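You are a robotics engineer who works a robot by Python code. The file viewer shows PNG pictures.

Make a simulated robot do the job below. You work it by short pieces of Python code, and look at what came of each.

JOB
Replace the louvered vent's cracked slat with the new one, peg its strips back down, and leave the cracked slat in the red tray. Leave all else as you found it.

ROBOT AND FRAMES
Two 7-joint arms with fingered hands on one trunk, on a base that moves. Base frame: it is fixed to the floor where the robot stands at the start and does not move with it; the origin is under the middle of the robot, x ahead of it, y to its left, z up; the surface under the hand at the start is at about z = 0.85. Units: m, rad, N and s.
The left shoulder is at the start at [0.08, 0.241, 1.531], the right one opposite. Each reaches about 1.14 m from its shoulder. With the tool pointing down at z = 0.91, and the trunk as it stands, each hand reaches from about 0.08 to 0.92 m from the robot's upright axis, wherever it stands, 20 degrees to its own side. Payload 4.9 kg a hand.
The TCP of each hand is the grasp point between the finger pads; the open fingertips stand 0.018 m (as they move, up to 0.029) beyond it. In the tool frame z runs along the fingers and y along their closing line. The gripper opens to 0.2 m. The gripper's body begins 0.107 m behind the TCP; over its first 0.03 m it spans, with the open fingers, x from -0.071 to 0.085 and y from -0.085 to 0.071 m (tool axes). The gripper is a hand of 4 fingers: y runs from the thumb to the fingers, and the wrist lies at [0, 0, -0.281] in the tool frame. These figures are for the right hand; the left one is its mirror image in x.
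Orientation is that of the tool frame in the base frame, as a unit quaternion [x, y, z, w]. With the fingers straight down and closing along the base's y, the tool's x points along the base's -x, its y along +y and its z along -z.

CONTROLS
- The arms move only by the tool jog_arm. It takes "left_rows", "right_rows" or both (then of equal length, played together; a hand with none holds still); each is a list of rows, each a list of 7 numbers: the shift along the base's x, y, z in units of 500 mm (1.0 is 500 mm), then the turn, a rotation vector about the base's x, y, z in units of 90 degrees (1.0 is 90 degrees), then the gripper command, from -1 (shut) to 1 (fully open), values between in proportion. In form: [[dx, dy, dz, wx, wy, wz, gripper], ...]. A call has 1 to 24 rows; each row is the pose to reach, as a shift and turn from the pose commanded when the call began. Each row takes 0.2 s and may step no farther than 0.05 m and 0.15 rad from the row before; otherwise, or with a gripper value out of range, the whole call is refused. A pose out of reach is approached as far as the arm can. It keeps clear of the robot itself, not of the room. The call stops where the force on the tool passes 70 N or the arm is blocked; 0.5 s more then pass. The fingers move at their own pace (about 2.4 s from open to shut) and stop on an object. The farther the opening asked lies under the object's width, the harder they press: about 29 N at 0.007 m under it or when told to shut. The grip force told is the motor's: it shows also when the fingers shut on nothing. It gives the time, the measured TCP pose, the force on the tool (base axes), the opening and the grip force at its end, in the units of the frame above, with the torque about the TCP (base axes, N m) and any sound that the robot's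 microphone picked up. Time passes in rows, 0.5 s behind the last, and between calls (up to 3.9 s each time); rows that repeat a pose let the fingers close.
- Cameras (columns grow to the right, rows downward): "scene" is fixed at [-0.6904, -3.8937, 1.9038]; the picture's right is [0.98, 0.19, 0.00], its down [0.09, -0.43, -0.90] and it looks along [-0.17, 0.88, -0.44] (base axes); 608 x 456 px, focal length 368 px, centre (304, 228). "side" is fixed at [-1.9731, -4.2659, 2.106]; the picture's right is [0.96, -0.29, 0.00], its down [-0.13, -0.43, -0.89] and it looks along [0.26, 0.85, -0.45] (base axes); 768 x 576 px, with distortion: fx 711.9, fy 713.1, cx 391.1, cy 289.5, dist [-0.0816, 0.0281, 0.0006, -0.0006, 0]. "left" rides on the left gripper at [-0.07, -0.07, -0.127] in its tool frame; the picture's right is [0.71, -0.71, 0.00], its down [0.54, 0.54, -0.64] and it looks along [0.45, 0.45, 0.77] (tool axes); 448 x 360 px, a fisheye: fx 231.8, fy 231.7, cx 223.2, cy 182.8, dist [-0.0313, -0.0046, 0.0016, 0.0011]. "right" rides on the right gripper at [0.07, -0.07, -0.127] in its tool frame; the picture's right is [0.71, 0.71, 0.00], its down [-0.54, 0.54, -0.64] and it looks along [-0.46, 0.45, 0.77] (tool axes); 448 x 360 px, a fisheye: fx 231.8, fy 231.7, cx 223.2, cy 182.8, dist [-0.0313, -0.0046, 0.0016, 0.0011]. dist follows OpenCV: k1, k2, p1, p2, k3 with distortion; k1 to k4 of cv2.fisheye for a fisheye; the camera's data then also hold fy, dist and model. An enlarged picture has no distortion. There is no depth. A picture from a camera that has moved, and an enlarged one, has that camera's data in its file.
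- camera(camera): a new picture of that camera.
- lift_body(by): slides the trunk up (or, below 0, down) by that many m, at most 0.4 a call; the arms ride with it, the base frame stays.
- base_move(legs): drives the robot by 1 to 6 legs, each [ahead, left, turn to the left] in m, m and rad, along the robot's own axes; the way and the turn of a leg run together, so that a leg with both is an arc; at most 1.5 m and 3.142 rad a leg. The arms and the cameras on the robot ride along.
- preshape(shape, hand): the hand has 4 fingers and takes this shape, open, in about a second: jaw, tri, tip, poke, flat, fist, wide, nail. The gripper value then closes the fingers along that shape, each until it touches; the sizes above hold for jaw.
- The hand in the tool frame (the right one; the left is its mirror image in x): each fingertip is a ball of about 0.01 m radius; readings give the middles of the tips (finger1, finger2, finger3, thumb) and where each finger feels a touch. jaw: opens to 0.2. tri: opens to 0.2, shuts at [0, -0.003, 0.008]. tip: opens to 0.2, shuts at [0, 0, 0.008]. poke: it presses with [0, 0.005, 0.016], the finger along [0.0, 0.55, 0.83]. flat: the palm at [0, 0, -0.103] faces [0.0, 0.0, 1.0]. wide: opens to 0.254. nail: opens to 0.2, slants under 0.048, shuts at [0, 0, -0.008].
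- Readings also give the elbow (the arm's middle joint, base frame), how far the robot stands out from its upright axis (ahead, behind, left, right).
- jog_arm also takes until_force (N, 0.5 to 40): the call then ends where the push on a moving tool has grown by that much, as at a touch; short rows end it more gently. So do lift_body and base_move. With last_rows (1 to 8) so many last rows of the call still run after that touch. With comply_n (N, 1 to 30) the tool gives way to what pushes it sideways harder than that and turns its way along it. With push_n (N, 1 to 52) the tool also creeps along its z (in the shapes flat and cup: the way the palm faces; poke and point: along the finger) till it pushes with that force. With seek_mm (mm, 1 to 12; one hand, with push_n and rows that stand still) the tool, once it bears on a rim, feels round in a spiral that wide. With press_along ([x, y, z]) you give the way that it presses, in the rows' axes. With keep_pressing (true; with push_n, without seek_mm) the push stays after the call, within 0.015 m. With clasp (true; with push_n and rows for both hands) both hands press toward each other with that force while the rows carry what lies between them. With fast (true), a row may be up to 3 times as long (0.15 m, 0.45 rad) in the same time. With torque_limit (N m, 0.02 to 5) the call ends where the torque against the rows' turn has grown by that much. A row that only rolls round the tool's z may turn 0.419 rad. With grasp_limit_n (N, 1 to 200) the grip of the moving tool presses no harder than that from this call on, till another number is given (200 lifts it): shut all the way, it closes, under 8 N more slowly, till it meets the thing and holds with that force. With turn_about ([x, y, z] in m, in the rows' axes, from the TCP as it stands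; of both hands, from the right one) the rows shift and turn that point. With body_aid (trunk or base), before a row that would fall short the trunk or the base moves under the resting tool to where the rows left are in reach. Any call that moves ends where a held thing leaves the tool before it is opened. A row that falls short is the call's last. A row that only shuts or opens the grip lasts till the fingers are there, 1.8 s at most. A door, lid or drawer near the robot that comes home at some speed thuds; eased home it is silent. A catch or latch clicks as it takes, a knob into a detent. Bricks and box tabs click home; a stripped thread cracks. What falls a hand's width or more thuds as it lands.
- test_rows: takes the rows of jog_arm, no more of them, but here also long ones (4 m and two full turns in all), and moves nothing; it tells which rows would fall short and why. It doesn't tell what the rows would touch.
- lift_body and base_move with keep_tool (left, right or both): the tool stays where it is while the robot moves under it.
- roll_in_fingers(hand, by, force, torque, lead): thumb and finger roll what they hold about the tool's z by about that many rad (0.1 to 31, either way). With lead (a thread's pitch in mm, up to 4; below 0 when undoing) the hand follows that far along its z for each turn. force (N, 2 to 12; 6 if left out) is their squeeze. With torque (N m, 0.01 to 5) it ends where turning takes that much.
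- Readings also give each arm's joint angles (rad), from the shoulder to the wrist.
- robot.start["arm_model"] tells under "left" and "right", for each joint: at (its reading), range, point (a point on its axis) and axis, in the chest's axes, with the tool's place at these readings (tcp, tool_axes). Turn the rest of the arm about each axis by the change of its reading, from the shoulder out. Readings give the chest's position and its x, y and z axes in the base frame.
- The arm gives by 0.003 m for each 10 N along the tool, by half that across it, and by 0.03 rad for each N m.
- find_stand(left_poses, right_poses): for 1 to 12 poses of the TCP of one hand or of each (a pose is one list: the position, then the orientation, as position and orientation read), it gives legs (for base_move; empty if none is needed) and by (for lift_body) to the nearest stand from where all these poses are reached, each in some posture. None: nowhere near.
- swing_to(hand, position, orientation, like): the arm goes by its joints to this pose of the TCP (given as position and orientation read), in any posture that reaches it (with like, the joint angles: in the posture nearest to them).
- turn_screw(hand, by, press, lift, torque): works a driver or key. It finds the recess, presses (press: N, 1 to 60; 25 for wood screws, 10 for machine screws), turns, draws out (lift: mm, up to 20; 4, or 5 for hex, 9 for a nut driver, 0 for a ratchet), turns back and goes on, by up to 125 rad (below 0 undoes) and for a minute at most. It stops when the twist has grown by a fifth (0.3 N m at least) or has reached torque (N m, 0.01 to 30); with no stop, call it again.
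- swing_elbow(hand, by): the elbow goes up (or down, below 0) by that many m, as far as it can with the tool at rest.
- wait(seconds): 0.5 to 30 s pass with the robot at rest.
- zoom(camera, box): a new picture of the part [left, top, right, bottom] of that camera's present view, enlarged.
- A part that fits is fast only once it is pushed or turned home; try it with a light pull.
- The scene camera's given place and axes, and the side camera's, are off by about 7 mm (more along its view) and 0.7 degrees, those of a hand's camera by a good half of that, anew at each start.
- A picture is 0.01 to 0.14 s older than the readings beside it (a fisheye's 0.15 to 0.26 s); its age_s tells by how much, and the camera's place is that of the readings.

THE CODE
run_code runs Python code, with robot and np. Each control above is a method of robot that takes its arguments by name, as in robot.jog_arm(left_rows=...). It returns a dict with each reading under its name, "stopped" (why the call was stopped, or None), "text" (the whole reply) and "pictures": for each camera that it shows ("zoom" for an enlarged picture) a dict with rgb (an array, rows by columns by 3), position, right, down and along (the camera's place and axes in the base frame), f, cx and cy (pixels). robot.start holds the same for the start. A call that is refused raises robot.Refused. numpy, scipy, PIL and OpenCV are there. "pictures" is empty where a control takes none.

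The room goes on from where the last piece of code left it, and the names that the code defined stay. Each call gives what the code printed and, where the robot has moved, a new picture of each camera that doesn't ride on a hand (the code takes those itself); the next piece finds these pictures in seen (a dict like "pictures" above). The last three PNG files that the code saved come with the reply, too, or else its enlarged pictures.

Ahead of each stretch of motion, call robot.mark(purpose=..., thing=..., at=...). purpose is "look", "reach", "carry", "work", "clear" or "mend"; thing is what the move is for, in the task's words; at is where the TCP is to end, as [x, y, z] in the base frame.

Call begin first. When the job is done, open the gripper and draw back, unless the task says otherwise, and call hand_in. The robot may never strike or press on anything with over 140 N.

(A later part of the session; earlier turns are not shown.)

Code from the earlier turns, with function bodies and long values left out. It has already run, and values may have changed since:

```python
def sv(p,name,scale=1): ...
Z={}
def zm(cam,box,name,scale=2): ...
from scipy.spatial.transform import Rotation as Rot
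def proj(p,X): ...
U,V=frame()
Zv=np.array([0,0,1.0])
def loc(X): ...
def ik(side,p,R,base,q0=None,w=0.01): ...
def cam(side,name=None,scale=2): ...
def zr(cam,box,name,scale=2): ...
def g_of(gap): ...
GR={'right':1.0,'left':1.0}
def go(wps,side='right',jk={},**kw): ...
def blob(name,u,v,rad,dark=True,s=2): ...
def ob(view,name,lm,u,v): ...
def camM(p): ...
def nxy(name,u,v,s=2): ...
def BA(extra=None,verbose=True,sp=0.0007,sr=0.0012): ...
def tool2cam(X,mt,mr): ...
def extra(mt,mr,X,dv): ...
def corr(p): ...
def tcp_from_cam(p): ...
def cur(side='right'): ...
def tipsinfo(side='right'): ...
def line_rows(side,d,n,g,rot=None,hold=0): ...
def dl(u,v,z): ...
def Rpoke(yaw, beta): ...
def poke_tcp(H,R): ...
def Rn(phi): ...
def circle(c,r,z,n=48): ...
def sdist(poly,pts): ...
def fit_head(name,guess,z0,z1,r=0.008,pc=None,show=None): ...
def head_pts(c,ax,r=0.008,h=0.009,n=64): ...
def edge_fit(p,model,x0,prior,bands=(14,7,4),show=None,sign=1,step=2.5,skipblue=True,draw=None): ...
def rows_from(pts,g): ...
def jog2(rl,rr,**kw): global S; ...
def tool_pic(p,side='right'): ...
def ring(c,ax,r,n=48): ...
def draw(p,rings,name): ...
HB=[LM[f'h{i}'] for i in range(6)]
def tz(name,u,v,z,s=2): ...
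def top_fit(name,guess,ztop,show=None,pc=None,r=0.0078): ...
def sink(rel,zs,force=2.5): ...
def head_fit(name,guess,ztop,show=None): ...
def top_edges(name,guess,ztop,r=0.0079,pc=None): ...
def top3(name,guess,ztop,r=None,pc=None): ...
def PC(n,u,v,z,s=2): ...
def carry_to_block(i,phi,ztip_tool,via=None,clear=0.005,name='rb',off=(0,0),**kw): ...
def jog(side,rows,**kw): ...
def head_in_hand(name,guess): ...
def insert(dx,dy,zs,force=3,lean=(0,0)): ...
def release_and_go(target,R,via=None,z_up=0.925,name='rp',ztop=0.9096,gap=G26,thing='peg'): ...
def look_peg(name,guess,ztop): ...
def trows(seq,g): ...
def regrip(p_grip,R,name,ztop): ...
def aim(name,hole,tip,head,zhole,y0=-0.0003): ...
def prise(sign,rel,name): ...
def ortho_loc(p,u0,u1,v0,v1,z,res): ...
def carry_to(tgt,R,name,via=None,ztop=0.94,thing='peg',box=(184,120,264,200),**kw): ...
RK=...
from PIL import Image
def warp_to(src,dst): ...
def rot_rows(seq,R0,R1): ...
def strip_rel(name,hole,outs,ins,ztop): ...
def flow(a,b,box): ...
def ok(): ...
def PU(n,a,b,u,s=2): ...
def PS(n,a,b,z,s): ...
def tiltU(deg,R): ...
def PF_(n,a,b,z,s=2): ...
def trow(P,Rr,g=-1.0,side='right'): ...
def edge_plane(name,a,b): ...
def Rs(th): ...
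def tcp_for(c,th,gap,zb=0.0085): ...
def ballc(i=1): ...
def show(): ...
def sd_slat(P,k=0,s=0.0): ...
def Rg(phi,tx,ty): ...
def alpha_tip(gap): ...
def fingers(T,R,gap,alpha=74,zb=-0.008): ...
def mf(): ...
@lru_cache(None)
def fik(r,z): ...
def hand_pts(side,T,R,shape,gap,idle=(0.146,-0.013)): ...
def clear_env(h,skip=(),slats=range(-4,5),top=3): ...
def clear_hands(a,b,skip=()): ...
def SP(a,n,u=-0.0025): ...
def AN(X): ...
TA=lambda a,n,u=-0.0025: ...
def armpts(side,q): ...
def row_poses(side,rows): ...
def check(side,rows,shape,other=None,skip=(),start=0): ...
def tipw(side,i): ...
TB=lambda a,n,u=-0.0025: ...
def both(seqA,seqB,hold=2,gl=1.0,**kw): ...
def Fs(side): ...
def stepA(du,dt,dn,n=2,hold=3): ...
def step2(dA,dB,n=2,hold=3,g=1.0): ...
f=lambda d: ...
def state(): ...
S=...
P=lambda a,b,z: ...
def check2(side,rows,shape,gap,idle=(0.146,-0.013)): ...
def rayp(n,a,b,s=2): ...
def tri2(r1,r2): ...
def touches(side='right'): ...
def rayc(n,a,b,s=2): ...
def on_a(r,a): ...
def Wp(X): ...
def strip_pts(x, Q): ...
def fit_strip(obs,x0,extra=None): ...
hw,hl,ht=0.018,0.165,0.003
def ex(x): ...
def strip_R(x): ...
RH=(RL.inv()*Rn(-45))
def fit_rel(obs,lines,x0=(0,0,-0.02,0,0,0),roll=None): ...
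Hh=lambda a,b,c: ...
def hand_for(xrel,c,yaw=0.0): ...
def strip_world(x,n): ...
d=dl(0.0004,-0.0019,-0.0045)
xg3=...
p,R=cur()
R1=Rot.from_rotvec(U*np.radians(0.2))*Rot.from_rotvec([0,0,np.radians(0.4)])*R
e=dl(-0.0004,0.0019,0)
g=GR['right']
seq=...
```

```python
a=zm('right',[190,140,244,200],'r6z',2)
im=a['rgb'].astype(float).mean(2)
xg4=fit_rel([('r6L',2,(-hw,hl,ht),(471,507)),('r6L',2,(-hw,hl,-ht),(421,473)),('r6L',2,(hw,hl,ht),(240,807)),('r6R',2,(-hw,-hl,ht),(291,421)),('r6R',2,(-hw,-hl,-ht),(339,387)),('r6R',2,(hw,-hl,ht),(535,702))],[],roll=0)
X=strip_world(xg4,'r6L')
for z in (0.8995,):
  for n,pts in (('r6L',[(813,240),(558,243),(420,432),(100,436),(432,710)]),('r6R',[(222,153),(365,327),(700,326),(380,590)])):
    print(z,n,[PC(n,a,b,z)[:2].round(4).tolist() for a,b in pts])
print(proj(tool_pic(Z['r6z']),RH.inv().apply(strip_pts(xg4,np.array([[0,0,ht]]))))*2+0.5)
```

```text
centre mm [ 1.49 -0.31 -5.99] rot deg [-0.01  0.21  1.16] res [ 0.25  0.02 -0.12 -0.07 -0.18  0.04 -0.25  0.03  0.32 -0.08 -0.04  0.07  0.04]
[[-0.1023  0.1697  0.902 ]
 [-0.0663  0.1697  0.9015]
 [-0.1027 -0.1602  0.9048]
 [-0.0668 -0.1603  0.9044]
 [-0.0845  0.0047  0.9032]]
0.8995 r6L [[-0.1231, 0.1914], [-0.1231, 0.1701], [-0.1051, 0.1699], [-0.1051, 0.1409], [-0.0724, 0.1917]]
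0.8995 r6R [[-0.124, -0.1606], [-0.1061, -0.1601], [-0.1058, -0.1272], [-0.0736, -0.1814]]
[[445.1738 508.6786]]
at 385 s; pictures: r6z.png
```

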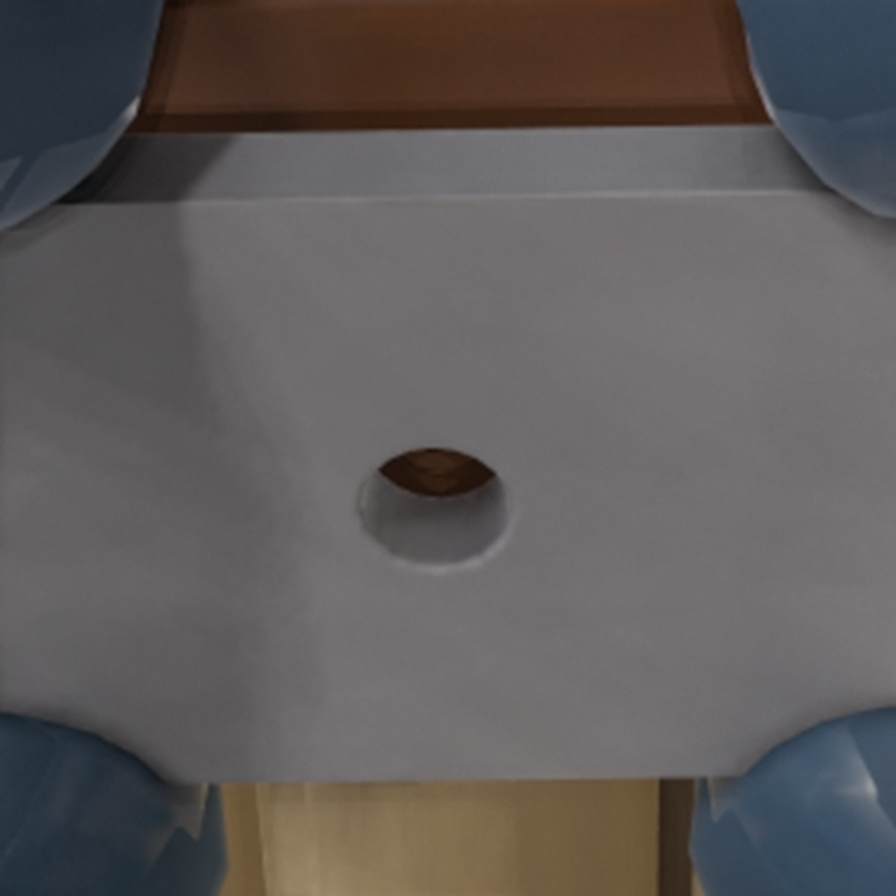

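```python
p,R=cur()
robot.mark(purpose='carry',thing='near strip',at=list(p+dl(0,0.0003,-0.003)))
rows=[]
for gp_,dz in ((0.049,0.0),(0.0525,0.0008),(0.056,0.0018),(0.0595,0.0027),(0.063,0.003),(0.067,0.003),(0.067,0.003),(0.067,0.003)):
    rows+=rows_from([dl(0,0.0003,-dz)],g_of(gp_))
jog('right',rows); touches(); tipsinfo()
zm('right',[375,115,425,195],'r7L',2); zm('right',[22,130,78,205],'r7R',2); zm('side',[558,122,590,146],'s7',1)
```

```text
t 387.1 | stop None | cmd [-0.0852  0.0045  0.9091] read [-0.0859  0.0054  0.9077] avg [-0.085   0.0053  0.9085] zax [-0.008 -0.009] yaw -46.1 F [-0.4  2.2  1.6] gap 0.0678 gf 0.1
  touch [None, None, [-0.0595, -0.0294, 0.892], None]
  tips [[0.0426, 0.0001, 0.0074], [-0.0006, 0.0436, 0.0081], [-0.0423, -0.0002, 0.0083], [-0.0003, -0.0432, 0.0077]] {'left_mean force': [0.1, -0.16, 0.04], 'right_mean force': [-1.02, 1.0, 0.91], 'right_touch': [None, None, [-0.0433, -0.0049, 0.0158], None]}
at 387 s; pictures: scene, side, r7L.png, r7R.png, s7.png
```

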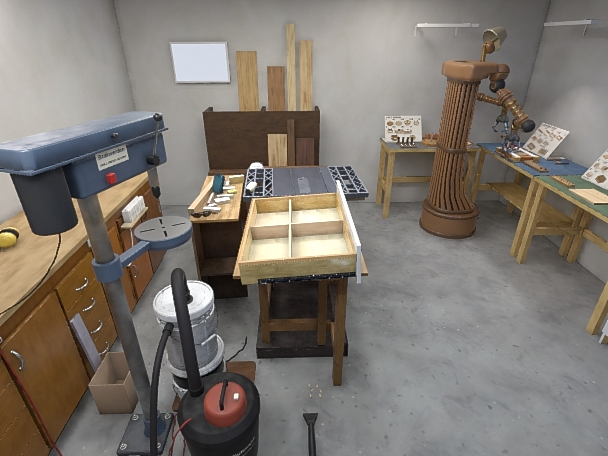

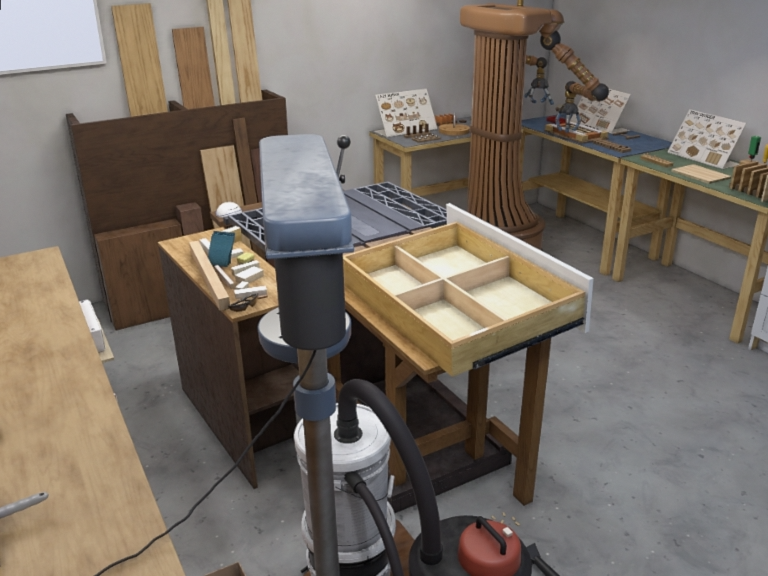

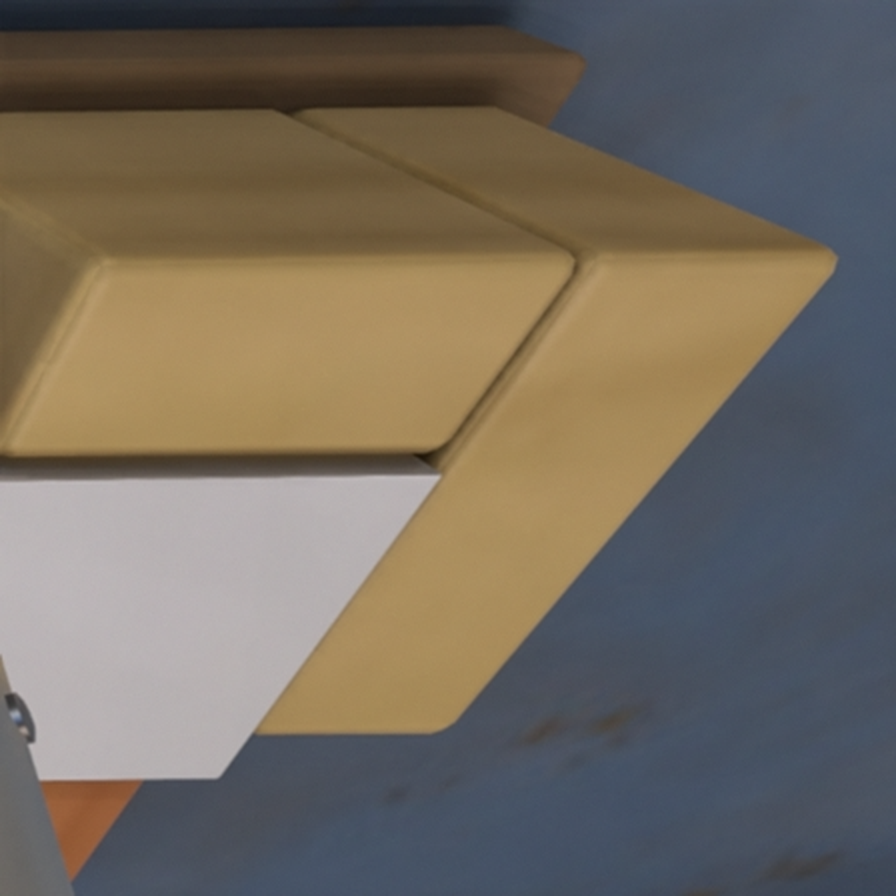

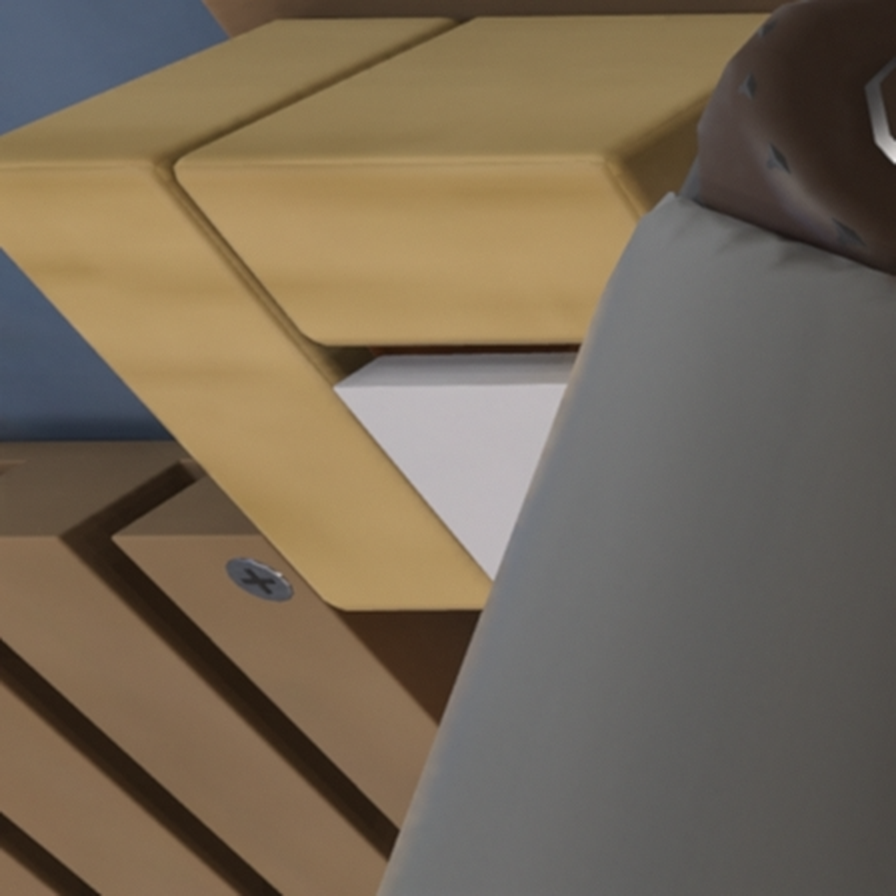

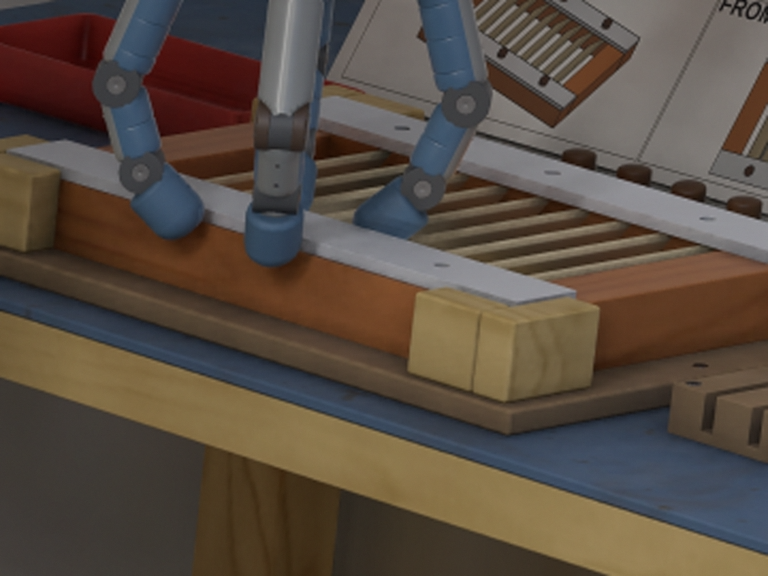

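```python
for n,pts in (('r7L',[((442,474),0.9005),((100,477),0.9005),((219,778),0.9005),((100,457),0.8995),((435,452),0.8995),((578,255),0.8995),((100,258),0.8995)]),
              ('r7R',[((332,387),0.9005),((560,384),0.9005),((385,353),0.8945),((560,344),0.8995),((320,345),0.8995),((170,167),0.8995),((560,158),0.8995)])):
    for (a,b),z in pts: print(n,(a,b),z,PC(n,a,b,z+tcp_from_cam(Z[n])[0][2]-0.9088).round(4))
cam('right','r7'); zm('right',[185,105,250,195],'r7z',2)
```

```text
r7L (442, 474) 0.9005 [-0.102   0.1695  0.901 ]
r7L (100, 477) 0.9005 [-0.102   0.1389  0.901 ]
r7L (219, 778) 0.9005 [-0.0658  0.1699  0.901 ]
r7L (100, 457) 0.8995 [-0.1035  0.1388  0.9   ]
r7L (435, 452) 0.8995 [-0.1037  0.1686  0.9   ]
r7L (578, 255) 0.8995 [-0.1223  0.1684  0.9   ]
r7L (100, 258) 0.8995 [-0.1225  0.129   0.9   ]
r7R (332, 387) 0.9005 [-0.0998 -0.1624  0.901 ]
r7R (560, 384) 0.9005 [-0.0999 -0.14    0.901 ]
r7R (385, 353) 0.8945 [-0.1    -0.1621  0.895 ]
r7R (560, 344) 0.8995 [-0.1038 -0.1384  0.9   ]
r7R (320, 345) 0.8995 [-0.1039 -0.1615  0.9   ]
r7R (170, 167) 0.8995 [-0.122 -0.162  0.9  ]
r7R (560, 158) 0.8995 [-0.1224 -0.1267  0.9   ]
at 387 s; pictures: r7.png, r7z.png
```

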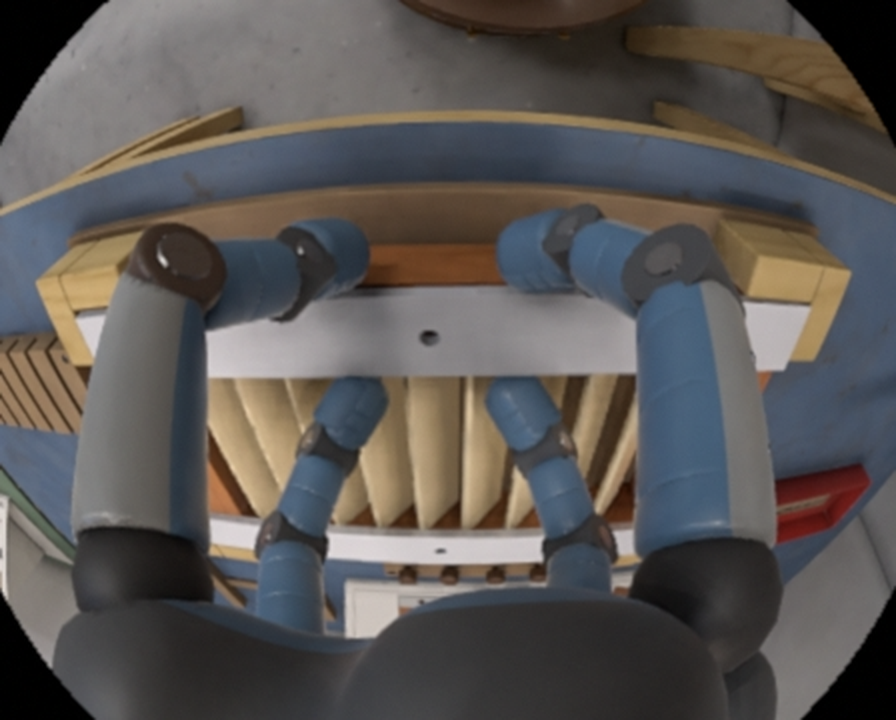

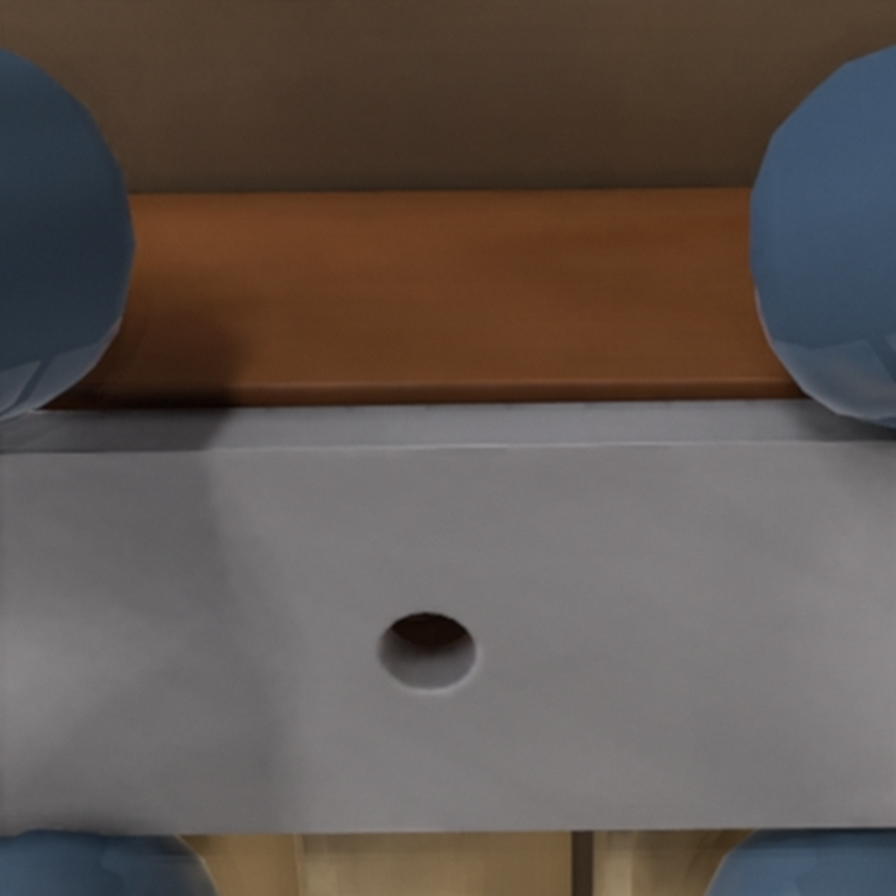

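```python
n='r7z'
for (a,b),z in [((440,385),0.8941),((440,190),0.8625),((440,403),0.8945),((440,445),0.9005),((440,830),0.9005),((429,650),0.9005)]: print((a,b),z,PC(n,a,b,z+tcp_from_cam(Z[n])[0][2]-0.9088).round(4))
zm('right',[340,100,400,170],'r7L2',2); zm('right',[205,150,226,186],'r7z2',2)
```

```text
(440, 385) 0.8941 [-0.1021  0.0049  0.8946]
(440, 190) 0.8625 [-0.1027  0.0039  0.863 ]
(440, 403) 0.8945 [-0.1009  0.0048  0.895 ]
(440, 445) 0.9005 [-0.101  0.005  0.901]
(440, 830) 0.9005 [-0.0647  0.0038  0.901 ]
(429, 650) 0.9005 [-0.0829  0.0036  0.901 ]
at 387 s; pictures: r7L2.png, r7z2.png
```

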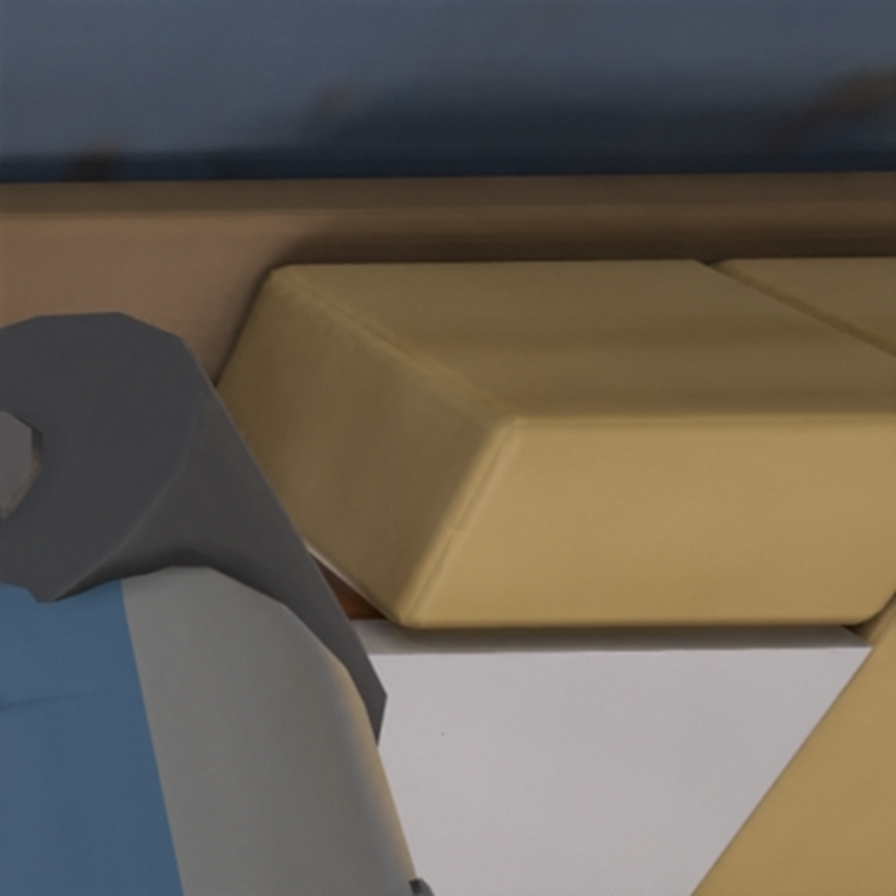

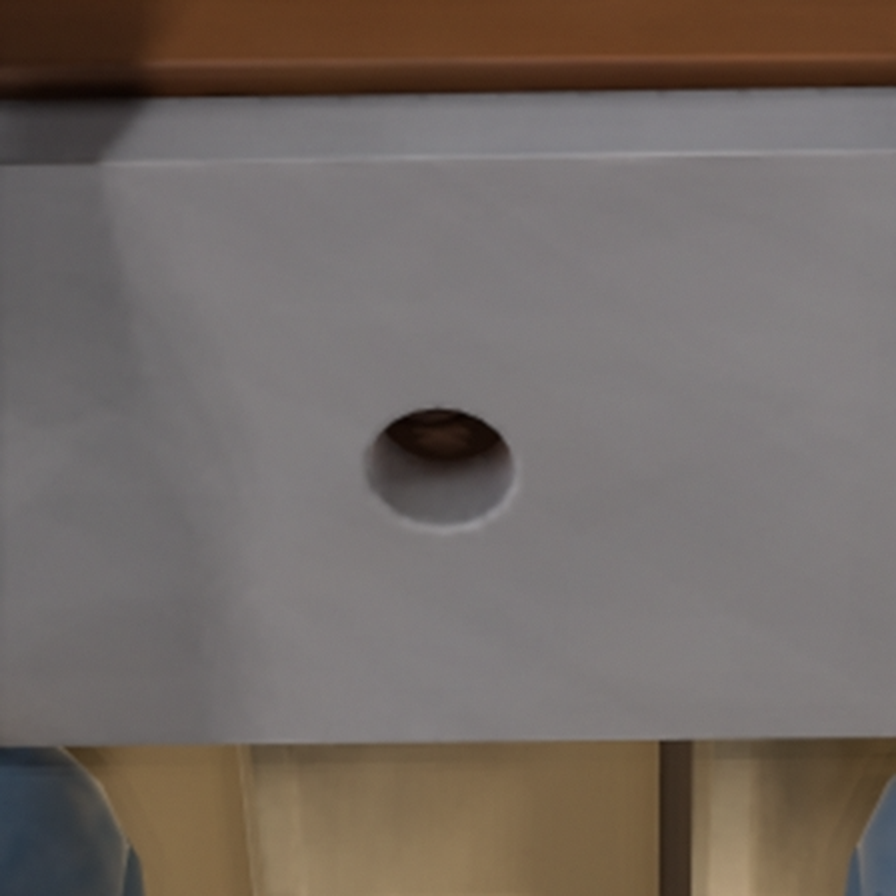

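```python
p,R=cur()
pts=[dl(0,0,0.004),dl(-0.0015,0,0.007),dl(-0.0045,0,0.0073),dl(-0.0062,0,0.0073),dl(-0.0072,0,0.0073),dl(-0.0076,0,0.0073),dl(-0.0076,0,0.0073),dl(-0.0076,0,0.0073)]
robot.mark(purpose='work',thing='near strip',at=list(p+pts[-1]))
jog('right',rows_from(pts,GR['right']),until_force=4.5); touches(); tipsinfo()
zm('right',[375,115,425,195],'r8L',2); zm('right',[22,130,78,205],'r8R',2); zm('right',[200,150,235,195],'r8z',2)
```

```text
t 389.0 | stop None | cmd [-0.0928  0.0045  0.9164] read [-0.0932  0.0044  0.916 ] avg [-0.0935  0.0041  0.9161] zax [-0.007 -0.008] yaw -46.1 F [ 0.7 -0.1 -0.5] gap 0.0684 gf 0.1
  touch [None, None, [-0.0682, -0.0276, 0.8992], None]
  tips [[0.0426, 0.0001, 0.0074], [0.0004, 0.0441, 0.0077], [-0.0439, -0.0006, 0.0079], [-0.0003, -0.0432, 0.0077]] {'left_mean force': [0.2, 0.15, 0.11], 'right_mean force': [0.8, -0.08, 0.88], 'right_touch': [None, None, [-0.0404, -0.004, 0.0169], None]}
at 389 s; pictures: scene, side, r8L.png, r8R.png, r8z.png
```

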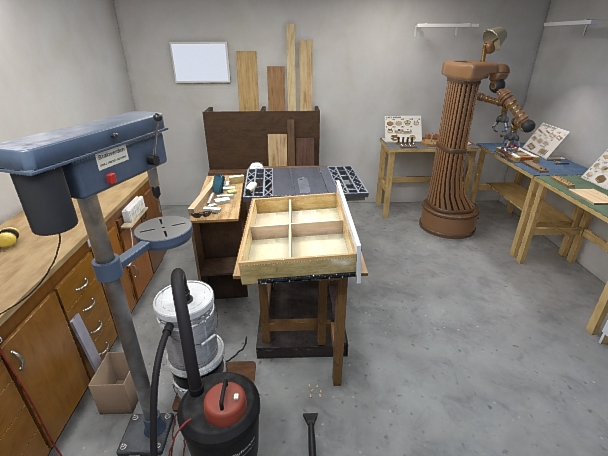

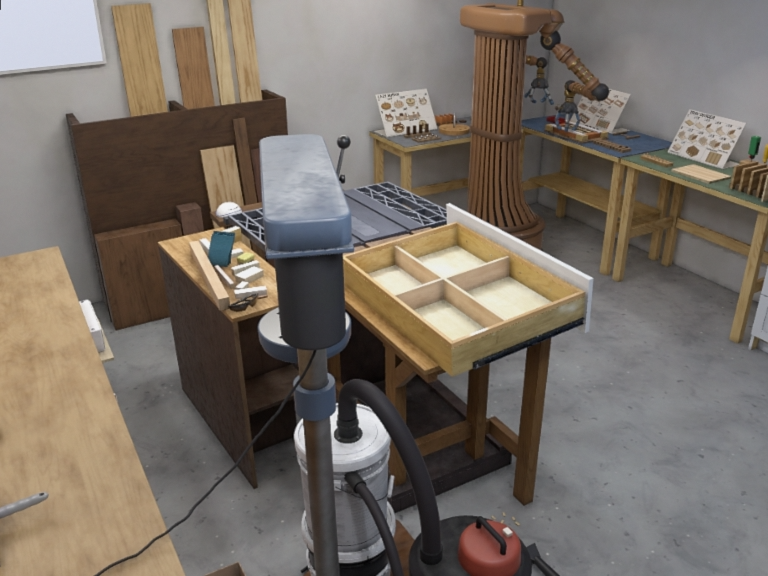

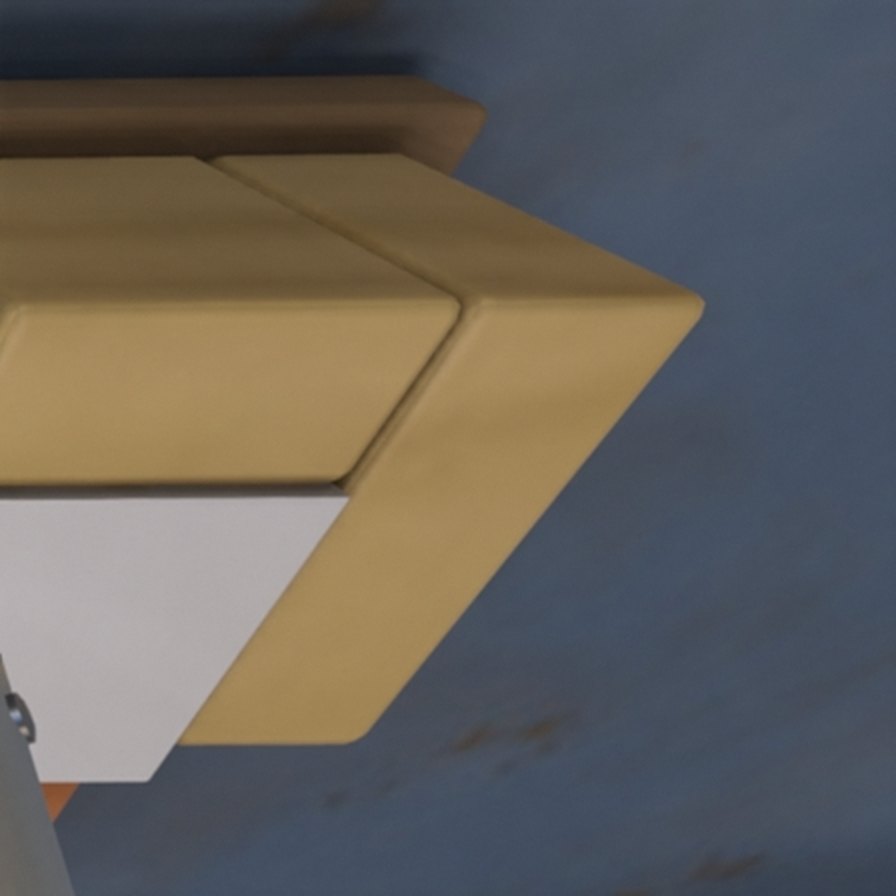

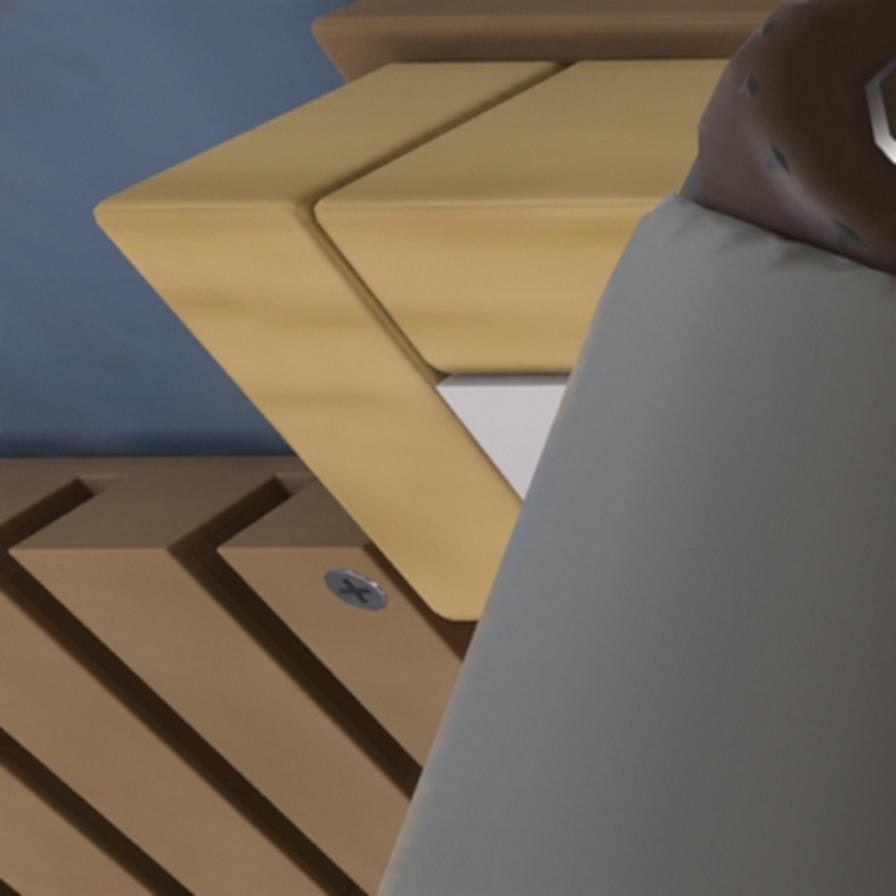

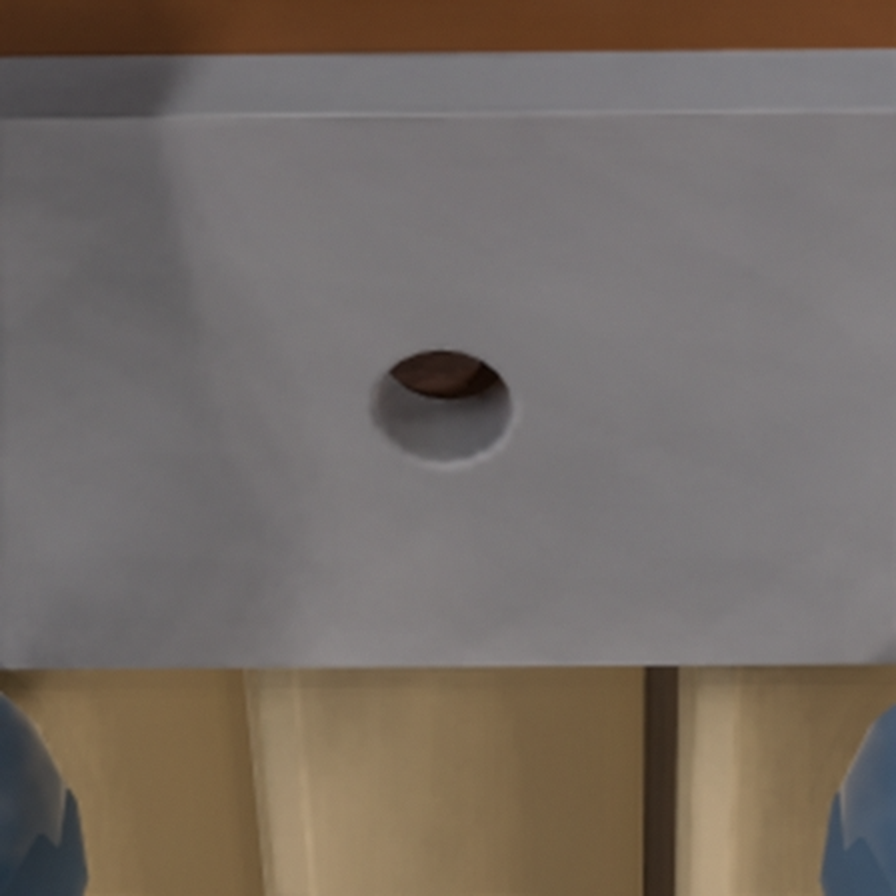

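```python
def enh(name,gain=2.2,gamma=0.7,s=2):
    a=Z[name]['rgb'].astype(float)/255; a=np.clip((a*gain)**gamma,0,1); Image.fromarray((a*255).astype(np.uint8)).resize((a.shape[1]*s,a.shape[0]*s),Image.LANCZOS).save(name+'.png')
zm('right',[208,160,227,179],'r8h',2); enh('r8h',1.8)
zm('right',[360,165,400,215],'r8c',2)
n='r8L'
for (a,b),z in [((150,781),0.9005),((349,496),0.9005),((78,784),0.8943),((54,820),0.8943),((463,303),0.8995),((345,480),0.8995),((705,300),0.8992),((360,742),0.8992)]: print((a,b),z,PC(n,a,b,z+tcp_from_cam(Z[n])[0][2]-0.9162).round(4))
n='r8R'
for (a,b),z in [((436,385),0.9005),((310,208),0.8995),((430,368),0.8995),((93,212),0.8992),((440,615),0.8992)]: print((a,b),z,PC(n,a,b,z+tcp_from_cam(Z[n])[0][2]-0.9162).round(4))
```

```text
(150, 781) 0.9005 [-0.0681  0.1702  0.9004]
(349, 496) 0.9005 [-0.1044  0.1698  0.9004]
(78, 784) 0.8943 [-0.0623  0.1692  0.8942]
(54, 820) 0.8943 [-0.0568  0.1692  0.8942]
(463, 303) 0.8995 [-0.1238  0.1689  0.8994]
(345, 480) 0.8995 [-0.1056  0.1695  0.8994]
(705, 300) 0.8992 [-0.1237  0.1906  0.8991]
(360, 742) 0.8992 [-0.0724  0.1915  0.8991]
(436, 385) 0.9005 [-0.1055 -0.1621  0.9004]
(310, 208) 0.8995 [-0.1244 -0.1622  0.8994]
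(430, 368) 0.8995 [-0.1069 -0.1626  0.8994]
(93, 212) 0.8992 [-0.1242 -0.1836  0.8991]
(440, 615) 0.8992 [-0.0743 -0.1839  0.8991]
at 389 s; pictures: r8h.png, r8c.png
```

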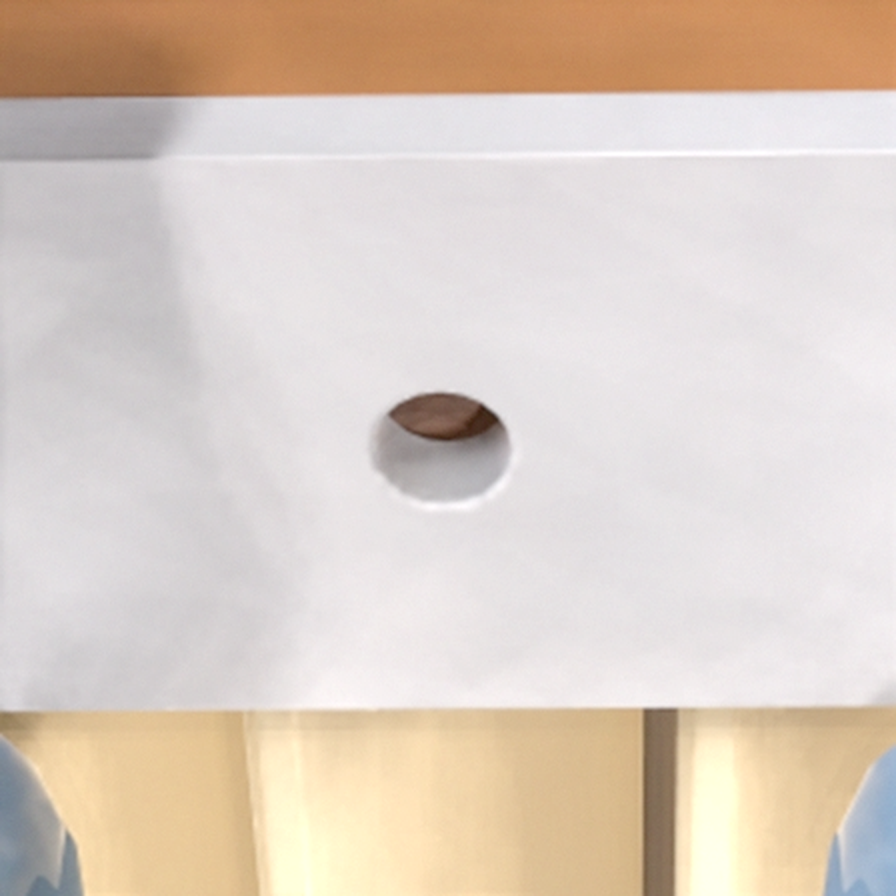

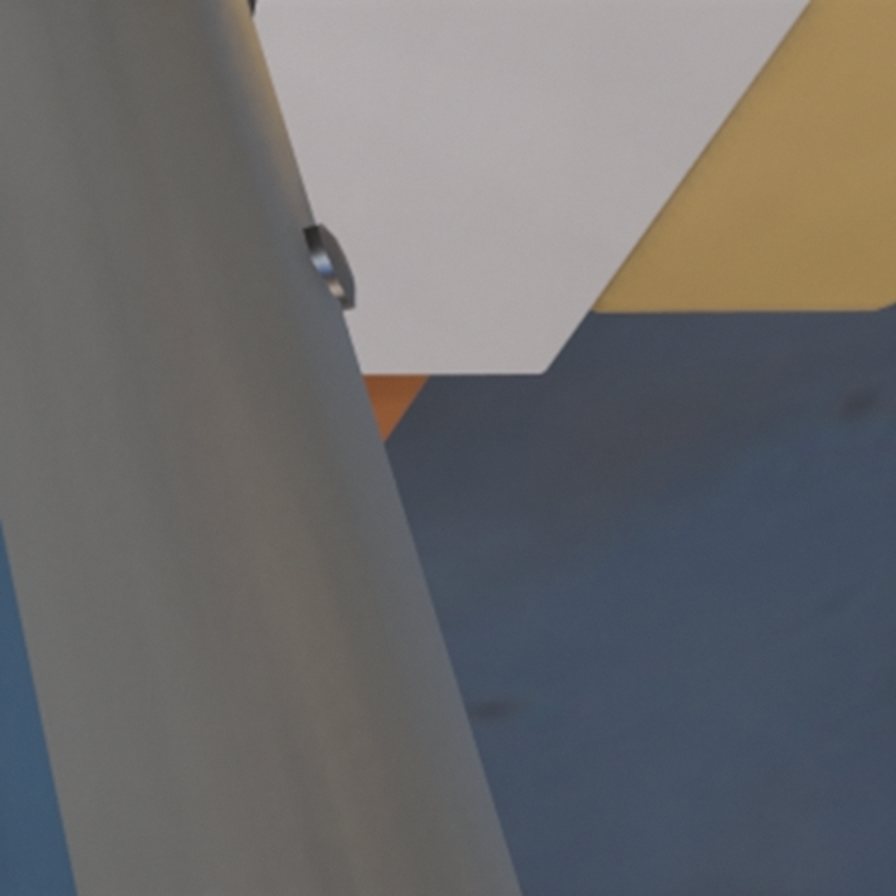

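```python
import linecache
sv(Z['r42'],'o1.png',2); sv(Z['r49'],'o2.png',2); sv(Z['sh2'],'o3.png',2)
print(HB, RK); print([ (k,np.round(loc(h),4)) for k,h in enumerate(HB)])
```

```text
[array([0.8673, 0.0541, 0.8692]), array([0.8592, 0.0892, 0.8694]), array([0.8511, 0.1244, 0.8696]), array([0.843 , 0.1595, 0.8696]), array([0.8349, 0.1947, 0.8696]), array([0.8268, 0.2298, 0.8697])] [array([ 0.7641, -0.396 ,  0.872 ]), array([ 0.7948, -0.4177,  0.872 ])]
[(0, array([ 0.1718, -0.0262,  0.8692])), (1, array([0.1718, 0.0098, 0.8694])), (2, array([0.1718, 0.0459, 0.8696])), (3, array([0.1718, 0.0819, 0.8696])), (4, array([0.1719, 0.118 , 0.8696])), (5, array([0.1719, 0.1541, 0.8697]))]
at 389 s; pictures: o1.png, o2.png, o3.png
```

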